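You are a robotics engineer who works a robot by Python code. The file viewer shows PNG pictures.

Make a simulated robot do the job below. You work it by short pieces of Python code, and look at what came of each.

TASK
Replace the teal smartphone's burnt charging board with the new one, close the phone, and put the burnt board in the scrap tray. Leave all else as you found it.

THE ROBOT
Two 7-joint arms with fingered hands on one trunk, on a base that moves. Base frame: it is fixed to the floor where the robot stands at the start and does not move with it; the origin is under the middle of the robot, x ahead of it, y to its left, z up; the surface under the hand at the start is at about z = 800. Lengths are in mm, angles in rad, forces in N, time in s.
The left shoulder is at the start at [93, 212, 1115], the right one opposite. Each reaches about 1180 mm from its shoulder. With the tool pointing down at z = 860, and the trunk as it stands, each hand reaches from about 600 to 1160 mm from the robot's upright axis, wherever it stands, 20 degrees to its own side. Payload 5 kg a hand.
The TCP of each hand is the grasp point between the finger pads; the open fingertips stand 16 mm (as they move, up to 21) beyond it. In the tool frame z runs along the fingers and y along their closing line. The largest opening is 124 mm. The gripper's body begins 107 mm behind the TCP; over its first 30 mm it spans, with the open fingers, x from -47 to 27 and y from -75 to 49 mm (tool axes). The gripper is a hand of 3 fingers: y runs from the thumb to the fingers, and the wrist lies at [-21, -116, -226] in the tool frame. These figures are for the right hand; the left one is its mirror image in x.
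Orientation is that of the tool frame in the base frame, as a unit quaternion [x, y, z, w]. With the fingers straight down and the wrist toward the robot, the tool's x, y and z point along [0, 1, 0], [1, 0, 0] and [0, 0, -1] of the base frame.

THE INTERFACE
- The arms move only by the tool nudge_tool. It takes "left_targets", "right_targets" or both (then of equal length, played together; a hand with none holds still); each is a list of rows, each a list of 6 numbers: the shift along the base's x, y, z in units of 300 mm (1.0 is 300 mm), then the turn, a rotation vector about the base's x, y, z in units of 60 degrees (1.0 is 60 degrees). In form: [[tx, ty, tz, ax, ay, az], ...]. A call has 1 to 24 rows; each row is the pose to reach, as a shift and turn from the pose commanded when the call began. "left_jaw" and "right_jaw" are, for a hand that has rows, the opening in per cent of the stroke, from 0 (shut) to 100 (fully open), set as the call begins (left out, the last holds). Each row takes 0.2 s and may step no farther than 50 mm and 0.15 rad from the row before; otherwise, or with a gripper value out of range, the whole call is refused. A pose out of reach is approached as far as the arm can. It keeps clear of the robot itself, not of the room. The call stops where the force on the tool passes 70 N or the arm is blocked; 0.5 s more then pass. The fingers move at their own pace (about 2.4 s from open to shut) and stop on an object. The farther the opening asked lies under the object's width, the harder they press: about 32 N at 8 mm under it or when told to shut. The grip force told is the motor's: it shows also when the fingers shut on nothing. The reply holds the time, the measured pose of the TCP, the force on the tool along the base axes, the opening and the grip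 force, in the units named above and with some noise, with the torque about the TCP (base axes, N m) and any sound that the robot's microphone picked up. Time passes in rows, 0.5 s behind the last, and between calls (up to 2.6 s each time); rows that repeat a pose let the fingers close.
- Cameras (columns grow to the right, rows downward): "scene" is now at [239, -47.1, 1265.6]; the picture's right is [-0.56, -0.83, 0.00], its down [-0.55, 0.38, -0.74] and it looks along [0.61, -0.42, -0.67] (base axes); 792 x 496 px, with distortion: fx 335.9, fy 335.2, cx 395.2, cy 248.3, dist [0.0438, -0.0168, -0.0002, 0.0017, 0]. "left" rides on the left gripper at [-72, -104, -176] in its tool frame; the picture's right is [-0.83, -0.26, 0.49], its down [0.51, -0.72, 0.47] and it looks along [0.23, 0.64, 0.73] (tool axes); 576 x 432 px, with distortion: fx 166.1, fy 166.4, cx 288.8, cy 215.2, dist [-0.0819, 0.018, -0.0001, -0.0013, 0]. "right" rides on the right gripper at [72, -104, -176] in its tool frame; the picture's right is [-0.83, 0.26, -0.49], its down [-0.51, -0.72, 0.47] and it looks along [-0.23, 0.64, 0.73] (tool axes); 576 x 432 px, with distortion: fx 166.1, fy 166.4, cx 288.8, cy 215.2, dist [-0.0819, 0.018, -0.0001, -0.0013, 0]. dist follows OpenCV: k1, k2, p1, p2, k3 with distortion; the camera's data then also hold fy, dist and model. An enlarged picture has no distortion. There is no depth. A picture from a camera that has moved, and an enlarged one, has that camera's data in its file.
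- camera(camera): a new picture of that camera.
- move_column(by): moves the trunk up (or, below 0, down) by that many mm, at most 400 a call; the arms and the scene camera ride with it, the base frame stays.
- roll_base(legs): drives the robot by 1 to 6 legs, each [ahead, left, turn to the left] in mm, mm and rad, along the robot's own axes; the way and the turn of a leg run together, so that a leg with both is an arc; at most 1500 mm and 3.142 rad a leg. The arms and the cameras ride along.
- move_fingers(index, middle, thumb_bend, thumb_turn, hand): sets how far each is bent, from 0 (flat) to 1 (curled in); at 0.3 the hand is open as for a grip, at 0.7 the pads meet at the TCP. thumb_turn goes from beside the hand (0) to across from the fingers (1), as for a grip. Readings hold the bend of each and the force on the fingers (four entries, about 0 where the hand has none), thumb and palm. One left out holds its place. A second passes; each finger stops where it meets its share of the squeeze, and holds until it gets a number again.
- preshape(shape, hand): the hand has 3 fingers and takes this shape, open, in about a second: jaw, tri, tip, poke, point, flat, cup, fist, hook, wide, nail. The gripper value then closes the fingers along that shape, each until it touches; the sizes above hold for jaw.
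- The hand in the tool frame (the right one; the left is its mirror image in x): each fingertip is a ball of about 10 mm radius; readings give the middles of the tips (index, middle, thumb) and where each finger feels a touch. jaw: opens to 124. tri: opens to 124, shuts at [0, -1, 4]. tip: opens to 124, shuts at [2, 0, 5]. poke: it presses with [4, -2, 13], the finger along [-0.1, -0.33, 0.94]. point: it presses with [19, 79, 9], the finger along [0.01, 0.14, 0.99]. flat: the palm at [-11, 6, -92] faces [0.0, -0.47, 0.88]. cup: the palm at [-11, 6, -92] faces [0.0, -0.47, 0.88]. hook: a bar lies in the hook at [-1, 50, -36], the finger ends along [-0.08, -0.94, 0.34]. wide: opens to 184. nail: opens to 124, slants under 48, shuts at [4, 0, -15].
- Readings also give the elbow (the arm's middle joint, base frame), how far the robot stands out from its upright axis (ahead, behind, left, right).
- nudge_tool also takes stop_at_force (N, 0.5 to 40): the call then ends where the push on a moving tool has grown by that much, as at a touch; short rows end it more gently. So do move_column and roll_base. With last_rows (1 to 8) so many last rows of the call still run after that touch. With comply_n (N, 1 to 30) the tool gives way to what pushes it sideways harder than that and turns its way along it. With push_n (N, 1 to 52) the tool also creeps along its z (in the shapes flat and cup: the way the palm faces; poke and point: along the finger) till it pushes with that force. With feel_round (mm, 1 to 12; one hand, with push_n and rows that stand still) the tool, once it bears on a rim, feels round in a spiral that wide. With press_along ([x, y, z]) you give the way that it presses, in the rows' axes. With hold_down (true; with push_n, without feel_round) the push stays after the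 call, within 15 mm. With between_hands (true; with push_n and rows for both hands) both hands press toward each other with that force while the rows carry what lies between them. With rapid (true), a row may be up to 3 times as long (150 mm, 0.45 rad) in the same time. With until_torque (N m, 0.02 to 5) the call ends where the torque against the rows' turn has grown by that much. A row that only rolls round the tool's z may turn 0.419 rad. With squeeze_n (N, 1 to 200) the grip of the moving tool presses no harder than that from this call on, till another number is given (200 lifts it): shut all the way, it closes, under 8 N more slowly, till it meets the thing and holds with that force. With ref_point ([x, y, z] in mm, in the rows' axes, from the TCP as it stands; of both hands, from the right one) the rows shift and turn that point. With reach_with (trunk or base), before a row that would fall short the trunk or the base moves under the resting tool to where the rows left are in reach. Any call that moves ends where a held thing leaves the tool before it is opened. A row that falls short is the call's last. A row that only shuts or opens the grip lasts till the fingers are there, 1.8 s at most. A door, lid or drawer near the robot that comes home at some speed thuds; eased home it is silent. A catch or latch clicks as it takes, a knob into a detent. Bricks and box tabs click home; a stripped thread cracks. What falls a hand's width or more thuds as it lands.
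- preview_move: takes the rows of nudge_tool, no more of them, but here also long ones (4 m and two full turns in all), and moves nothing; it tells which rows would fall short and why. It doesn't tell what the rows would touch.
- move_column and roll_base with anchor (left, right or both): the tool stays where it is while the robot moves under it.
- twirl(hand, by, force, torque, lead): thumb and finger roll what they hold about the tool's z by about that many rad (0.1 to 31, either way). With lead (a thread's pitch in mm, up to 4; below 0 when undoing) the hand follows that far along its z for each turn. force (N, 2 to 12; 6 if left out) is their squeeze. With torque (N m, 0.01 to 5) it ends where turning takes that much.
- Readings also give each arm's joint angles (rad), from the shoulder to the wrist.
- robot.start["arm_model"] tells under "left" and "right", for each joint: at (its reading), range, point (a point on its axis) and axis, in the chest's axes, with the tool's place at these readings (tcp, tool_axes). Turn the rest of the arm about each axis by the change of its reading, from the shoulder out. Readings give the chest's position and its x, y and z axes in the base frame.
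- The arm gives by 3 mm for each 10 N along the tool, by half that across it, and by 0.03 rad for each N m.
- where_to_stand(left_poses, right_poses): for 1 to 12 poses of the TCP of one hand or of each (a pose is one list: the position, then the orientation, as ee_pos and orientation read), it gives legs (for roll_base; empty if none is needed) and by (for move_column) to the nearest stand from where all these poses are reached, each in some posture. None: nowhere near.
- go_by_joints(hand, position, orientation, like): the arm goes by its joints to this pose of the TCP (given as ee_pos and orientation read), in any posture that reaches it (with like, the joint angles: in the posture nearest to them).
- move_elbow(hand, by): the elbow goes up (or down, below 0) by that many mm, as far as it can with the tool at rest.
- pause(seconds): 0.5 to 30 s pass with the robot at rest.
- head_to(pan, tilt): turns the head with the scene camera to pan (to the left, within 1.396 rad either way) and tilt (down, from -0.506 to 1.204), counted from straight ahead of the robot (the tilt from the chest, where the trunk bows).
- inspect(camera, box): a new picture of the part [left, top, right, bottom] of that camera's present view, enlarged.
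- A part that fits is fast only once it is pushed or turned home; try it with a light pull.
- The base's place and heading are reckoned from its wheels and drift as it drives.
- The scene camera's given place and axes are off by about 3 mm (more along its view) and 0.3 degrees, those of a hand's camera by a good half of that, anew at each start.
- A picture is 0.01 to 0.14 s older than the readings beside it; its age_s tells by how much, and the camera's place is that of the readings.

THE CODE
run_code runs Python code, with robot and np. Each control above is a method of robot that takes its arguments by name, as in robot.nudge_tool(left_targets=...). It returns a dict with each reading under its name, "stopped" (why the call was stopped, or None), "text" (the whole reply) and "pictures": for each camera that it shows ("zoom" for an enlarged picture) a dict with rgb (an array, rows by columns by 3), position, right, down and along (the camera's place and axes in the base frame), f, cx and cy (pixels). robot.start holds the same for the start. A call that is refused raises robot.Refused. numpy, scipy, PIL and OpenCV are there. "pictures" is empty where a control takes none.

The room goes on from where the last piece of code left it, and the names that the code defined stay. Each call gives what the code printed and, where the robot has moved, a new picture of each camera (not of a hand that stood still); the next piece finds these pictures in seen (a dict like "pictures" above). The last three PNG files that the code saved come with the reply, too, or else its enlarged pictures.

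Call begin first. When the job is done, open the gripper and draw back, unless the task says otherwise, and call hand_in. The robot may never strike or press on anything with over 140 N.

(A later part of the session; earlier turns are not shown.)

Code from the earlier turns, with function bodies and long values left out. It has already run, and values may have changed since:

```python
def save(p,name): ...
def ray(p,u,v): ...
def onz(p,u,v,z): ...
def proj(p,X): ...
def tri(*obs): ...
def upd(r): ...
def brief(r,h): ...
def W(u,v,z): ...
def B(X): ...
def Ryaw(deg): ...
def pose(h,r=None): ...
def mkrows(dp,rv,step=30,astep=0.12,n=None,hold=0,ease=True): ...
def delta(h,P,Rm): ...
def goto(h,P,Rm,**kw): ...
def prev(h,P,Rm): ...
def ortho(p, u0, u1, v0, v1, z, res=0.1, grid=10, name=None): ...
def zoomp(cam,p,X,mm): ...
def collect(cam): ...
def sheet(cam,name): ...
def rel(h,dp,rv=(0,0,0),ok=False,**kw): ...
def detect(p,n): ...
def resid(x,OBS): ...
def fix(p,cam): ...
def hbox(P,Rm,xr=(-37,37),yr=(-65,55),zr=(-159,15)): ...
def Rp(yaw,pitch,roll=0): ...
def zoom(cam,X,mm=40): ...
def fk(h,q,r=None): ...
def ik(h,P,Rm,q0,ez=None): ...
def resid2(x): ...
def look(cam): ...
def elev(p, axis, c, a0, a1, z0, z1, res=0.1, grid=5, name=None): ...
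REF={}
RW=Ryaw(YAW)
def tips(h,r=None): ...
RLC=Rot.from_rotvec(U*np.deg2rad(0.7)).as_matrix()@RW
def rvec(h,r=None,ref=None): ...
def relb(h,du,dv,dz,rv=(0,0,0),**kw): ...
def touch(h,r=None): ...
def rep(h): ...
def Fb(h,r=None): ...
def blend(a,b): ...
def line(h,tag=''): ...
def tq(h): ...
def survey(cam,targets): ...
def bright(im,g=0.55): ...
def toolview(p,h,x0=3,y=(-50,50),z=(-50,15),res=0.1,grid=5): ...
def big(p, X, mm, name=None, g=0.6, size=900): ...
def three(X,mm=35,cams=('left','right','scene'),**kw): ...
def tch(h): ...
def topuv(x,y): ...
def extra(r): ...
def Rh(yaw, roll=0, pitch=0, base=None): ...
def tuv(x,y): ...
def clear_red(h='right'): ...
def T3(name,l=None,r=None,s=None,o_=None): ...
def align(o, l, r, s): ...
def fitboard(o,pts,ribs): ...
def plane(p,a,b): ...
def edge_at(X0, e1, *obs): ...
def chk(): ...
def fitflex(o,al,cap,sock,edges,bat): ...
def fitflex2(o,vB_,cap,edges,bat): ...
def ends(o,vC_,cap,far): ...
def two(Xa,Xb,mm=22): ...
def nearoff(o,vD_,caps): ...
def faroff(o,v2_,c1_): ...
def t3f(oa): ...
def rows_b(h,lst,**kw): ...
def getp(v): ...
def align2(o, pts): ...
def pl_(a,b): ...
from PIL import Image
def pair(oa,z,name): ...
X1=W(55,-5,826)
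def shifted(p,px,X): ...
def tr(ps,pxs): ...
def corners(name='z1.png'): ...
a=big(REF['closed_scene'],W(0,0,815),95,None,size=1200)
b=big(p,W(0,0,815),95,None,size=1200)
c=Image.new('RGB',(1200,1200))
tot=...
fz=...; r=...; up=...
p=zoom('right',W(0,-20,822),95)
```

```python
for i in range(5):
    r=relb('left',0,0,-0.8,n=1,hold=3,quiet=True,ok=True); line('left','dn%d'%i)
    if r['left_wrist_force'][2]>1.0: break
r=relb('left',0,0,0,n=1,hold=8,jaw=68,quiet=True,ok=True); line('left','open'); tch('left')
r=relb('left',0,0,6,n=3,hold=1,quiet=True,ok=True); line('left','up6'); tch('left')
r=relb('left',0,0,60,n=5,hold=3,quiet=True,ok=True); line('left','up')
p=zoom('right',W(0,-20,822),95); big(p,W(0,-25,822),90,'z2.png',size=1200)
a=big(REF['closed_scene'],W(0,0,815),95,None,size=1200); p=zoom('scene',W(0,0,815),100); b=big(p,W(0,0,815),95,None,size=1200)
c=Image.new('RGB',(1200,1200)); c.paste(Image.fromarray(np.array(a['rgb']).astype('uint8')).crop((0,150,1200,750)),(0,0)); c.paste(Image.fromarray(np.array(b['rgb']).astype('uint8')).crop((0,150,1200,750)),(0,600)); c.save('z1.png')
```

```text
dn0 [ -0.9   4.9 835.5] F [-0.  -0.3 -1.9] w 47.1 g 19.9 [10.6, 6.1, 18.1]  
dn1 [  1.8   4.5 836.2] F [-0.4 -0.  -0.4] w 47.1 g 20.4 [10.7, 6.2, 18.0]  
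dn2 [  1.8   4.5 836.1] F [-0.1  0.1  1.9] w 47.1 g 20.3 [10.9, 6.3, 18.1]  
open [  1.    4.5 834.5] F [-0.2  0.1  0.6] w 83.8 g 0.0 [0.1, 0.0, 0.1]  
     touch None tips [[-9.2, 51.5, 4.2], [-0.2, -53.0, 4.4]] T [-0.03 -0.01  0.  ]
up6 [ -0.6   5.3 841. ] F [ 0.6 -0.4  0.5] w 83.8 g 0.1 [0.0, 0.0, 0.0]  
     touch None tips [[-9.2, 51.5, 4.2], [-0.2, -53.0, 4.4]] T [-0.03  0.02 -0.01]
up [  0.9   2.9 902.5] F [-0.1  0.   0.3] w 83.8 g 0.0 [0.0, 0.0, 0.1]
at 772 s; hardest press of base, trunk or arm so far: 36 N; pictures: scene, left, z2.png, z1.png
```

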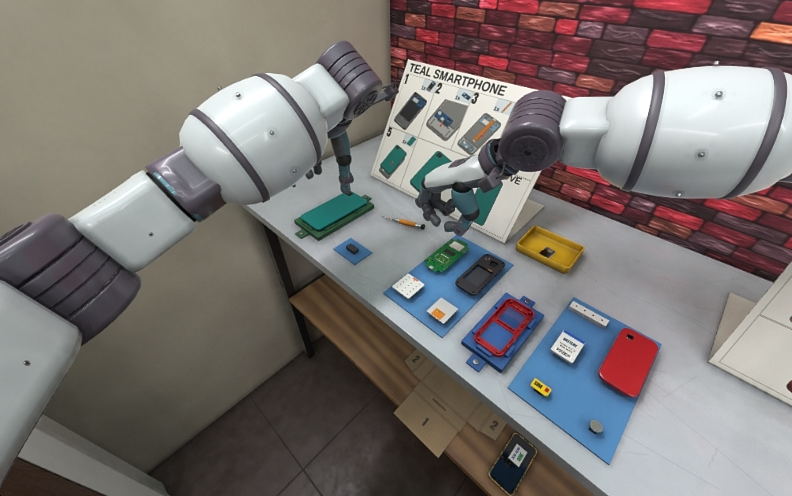

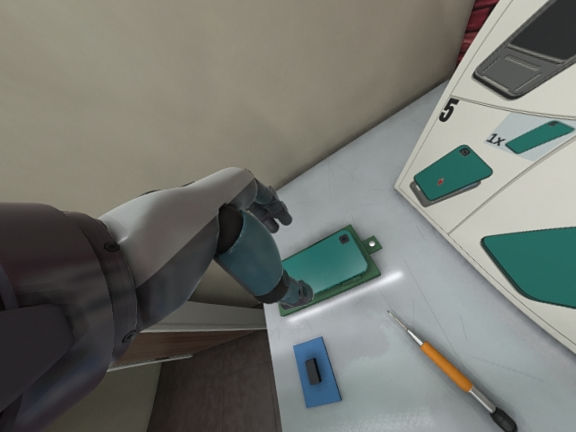

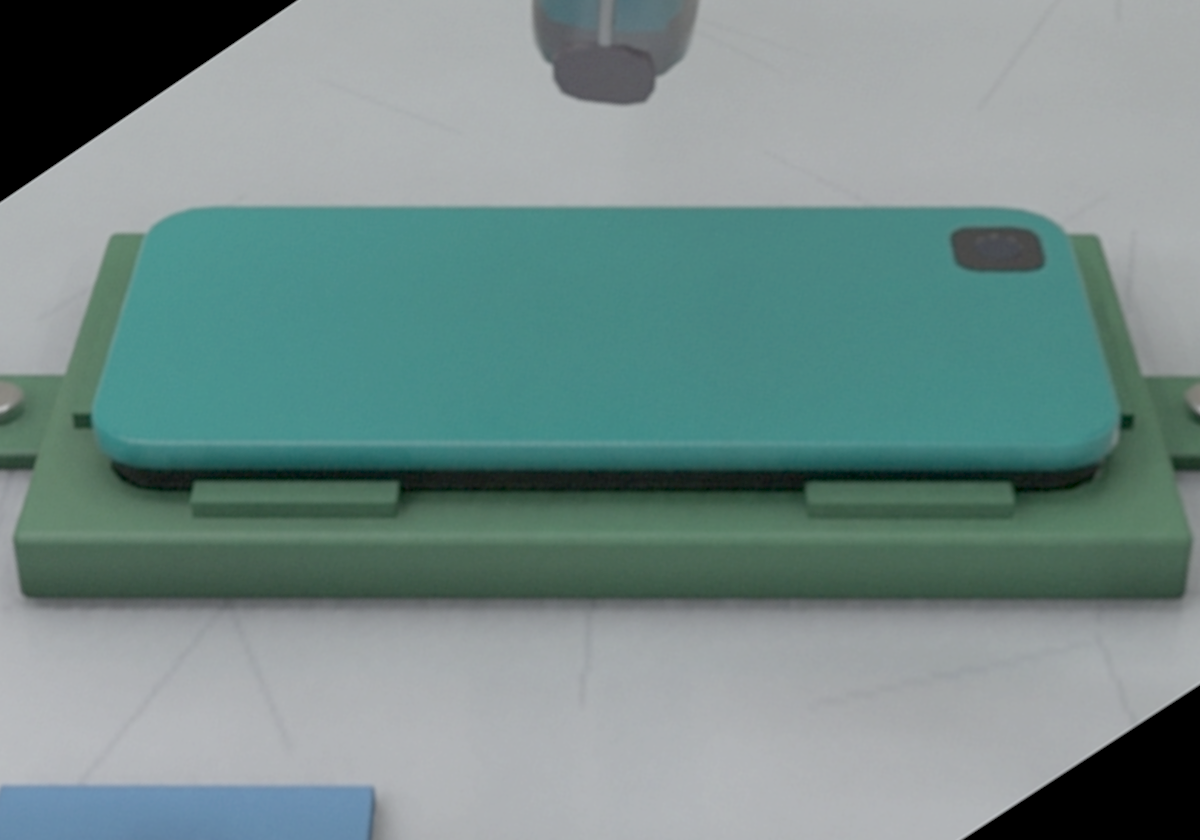

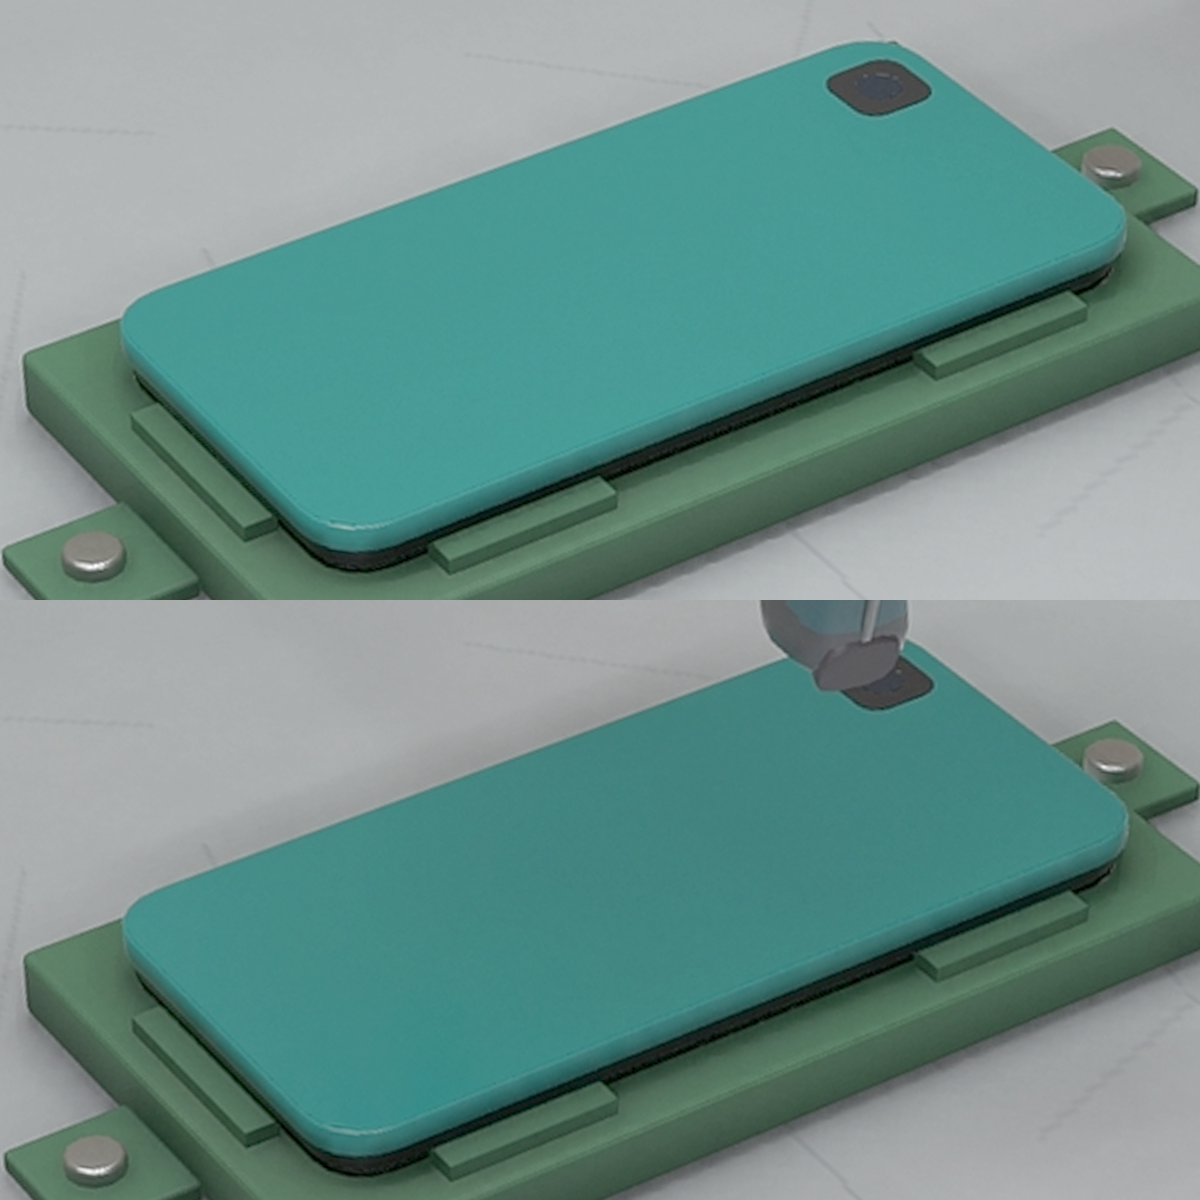

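```python
r=goto('right',W(20,-340,980),RW,quiet=True,hold=1); line('right','back')
r=upd(robot.preshape(shape='jaw',hand='right'))
r=goto('left',W(0,4,985),RLC,quiet=True,hold=0,jaw=100)
r=goto('left',W(-70,-20,1000),RLC,quiet=True,hold=2); line('left','back'); print('elbow',B(np.array(r['left_elbow'])))
r=relb('right',0,0,0,n=1,hold=3,jaw=100,quiet=True); line('right','open')
print(r['hardest press of base, trunk or arm so far'], r['stops so far'])
s0=robot.start['pictures']['scene']; Image.fromarray(np.array(s0['rgb']).astype('uint8')).save('start.png')
pz=robot.inspect(camera='scene',box=[505,215,595,280])['pictures']['zoom']; Image.fromarray(np.array(pz['rgb']).astype('uint8')).save('tray.png')
pz=robot.inspect(camera='scene',box=[280,170,680,470])['pictures']['zoom']; Image.fromarray(np.array(pz['rgb']).astype('uint8')).save('bench.png')
```

```text
back [  16.7 -338.7  979.4] F [ 0.3  0.5 -0.9] w 10.3 g 0.0 [0.0, 0.1, 0.0]  
back [ -69.4  -18.3 1001.2] F [-0.5 -0.5  0.5] w 116.9 g 0.0 [0.0, 0.0, 0.0]  
elbow [-517.06  -98.12 1102.7 ]
open [  17.9 -339.2  979.1] F [ 0.  -0.1  0. ] w 116.0 g 0.0 [0.1, 0.1, 0.0]  
36 N 3
at 780 s; hardest press of base, trunk or arm so far: 36 N; pictures: scene, right, left, start.png, tray.png, bench.png
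```

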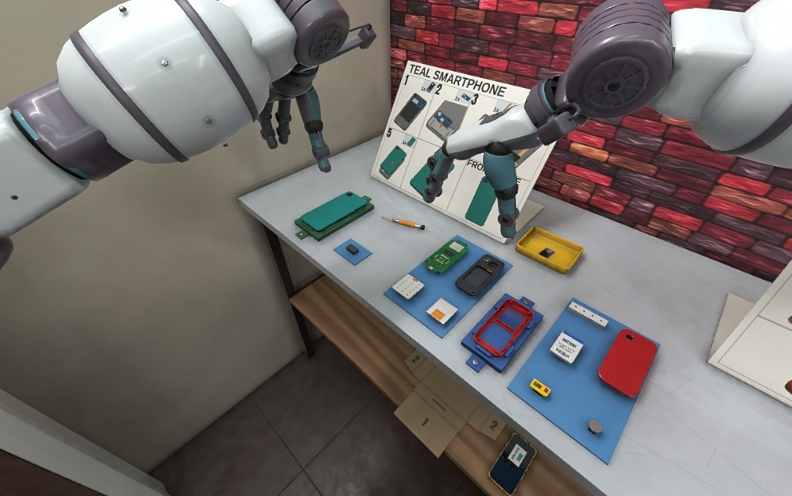

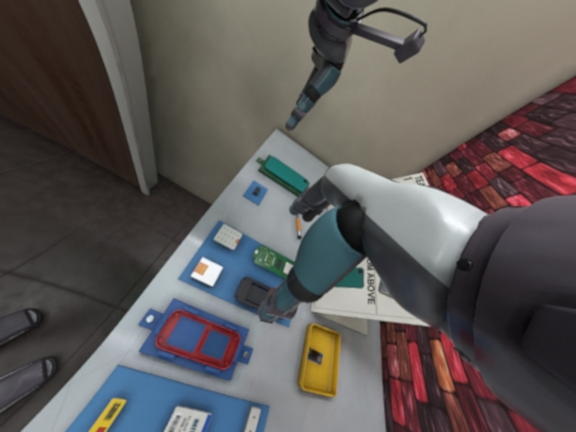

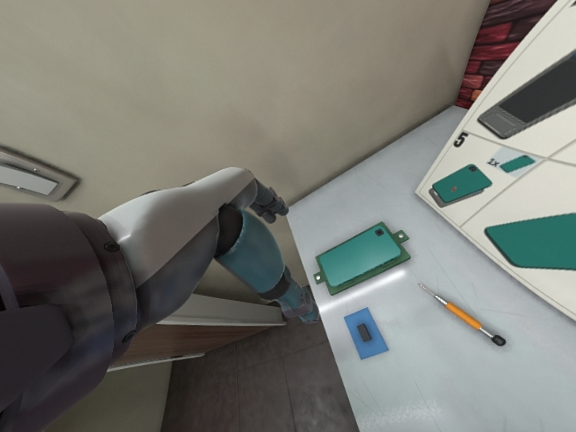

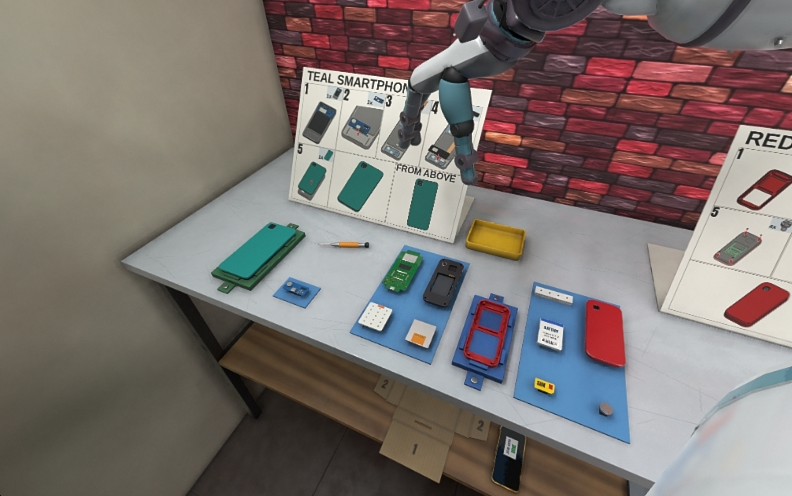

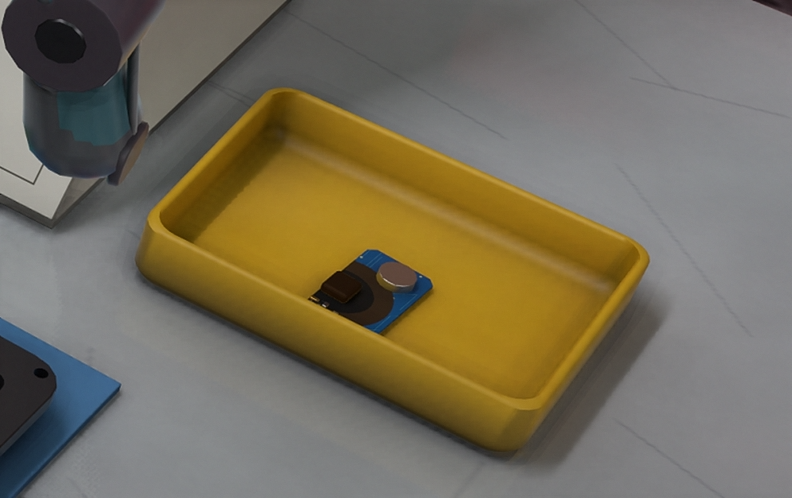

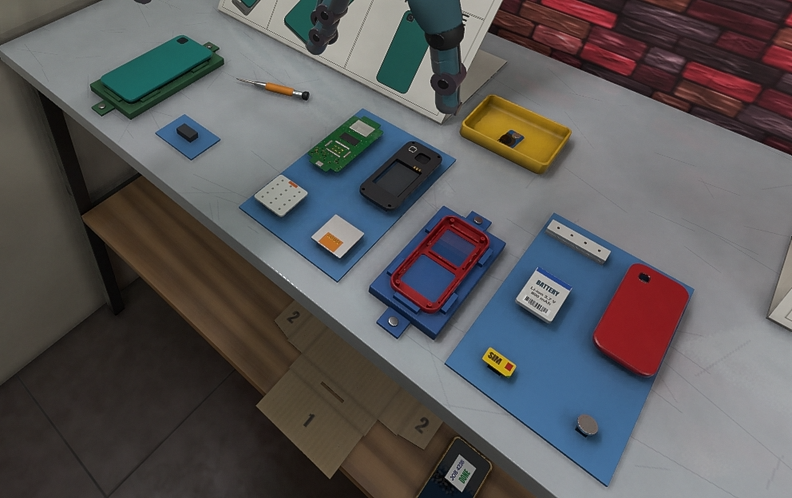

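```python
pn=robot.camera(camera='scene')['pictures']['scene']
ortho(s0,-130,330,-800,130,805,res=0.8,grid=100,name='a.png'); ortho(pn,-130,330,-800,130,805,res=0.8,grid=100,name='b.png')
a=Image.open('a.png').copy(); b=Image.open('b.png').copy(); c=Image.new('RGB',(a.width,a.height*2)); c.paste(a,(0,0)); c.paste(b,(0,a.height)); c.save('z1.png')
import os; os.remove('a.png'); os.remove('b.png')
```

```text
at 782 s; hardest press of base, trunk or arm so far: 36 N; pictures: z1.png
```

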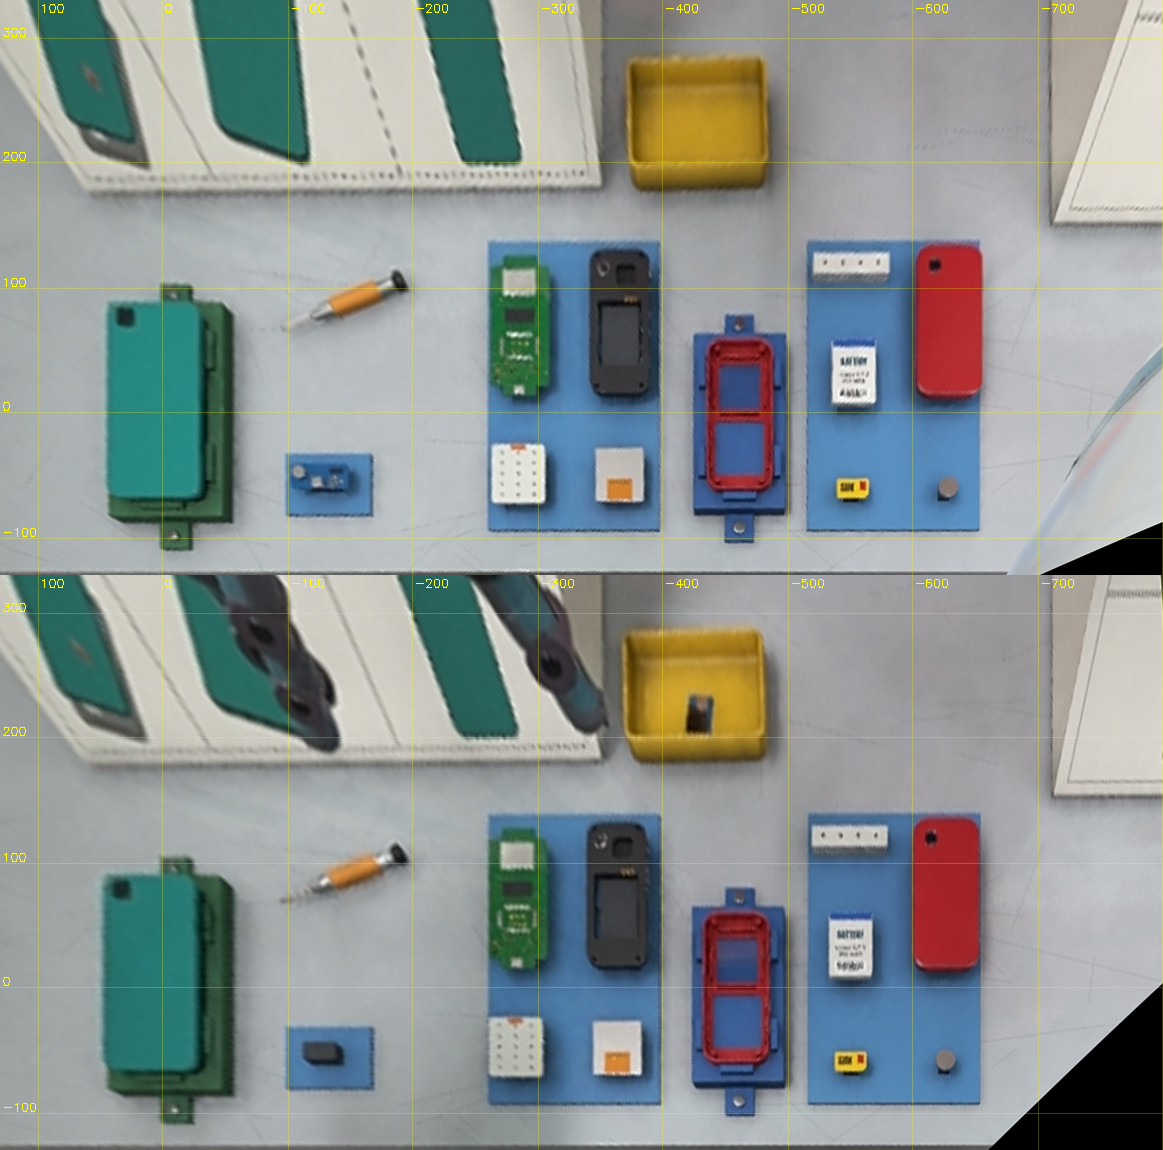

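Request:
hand_in()

```text
Handed in.
```

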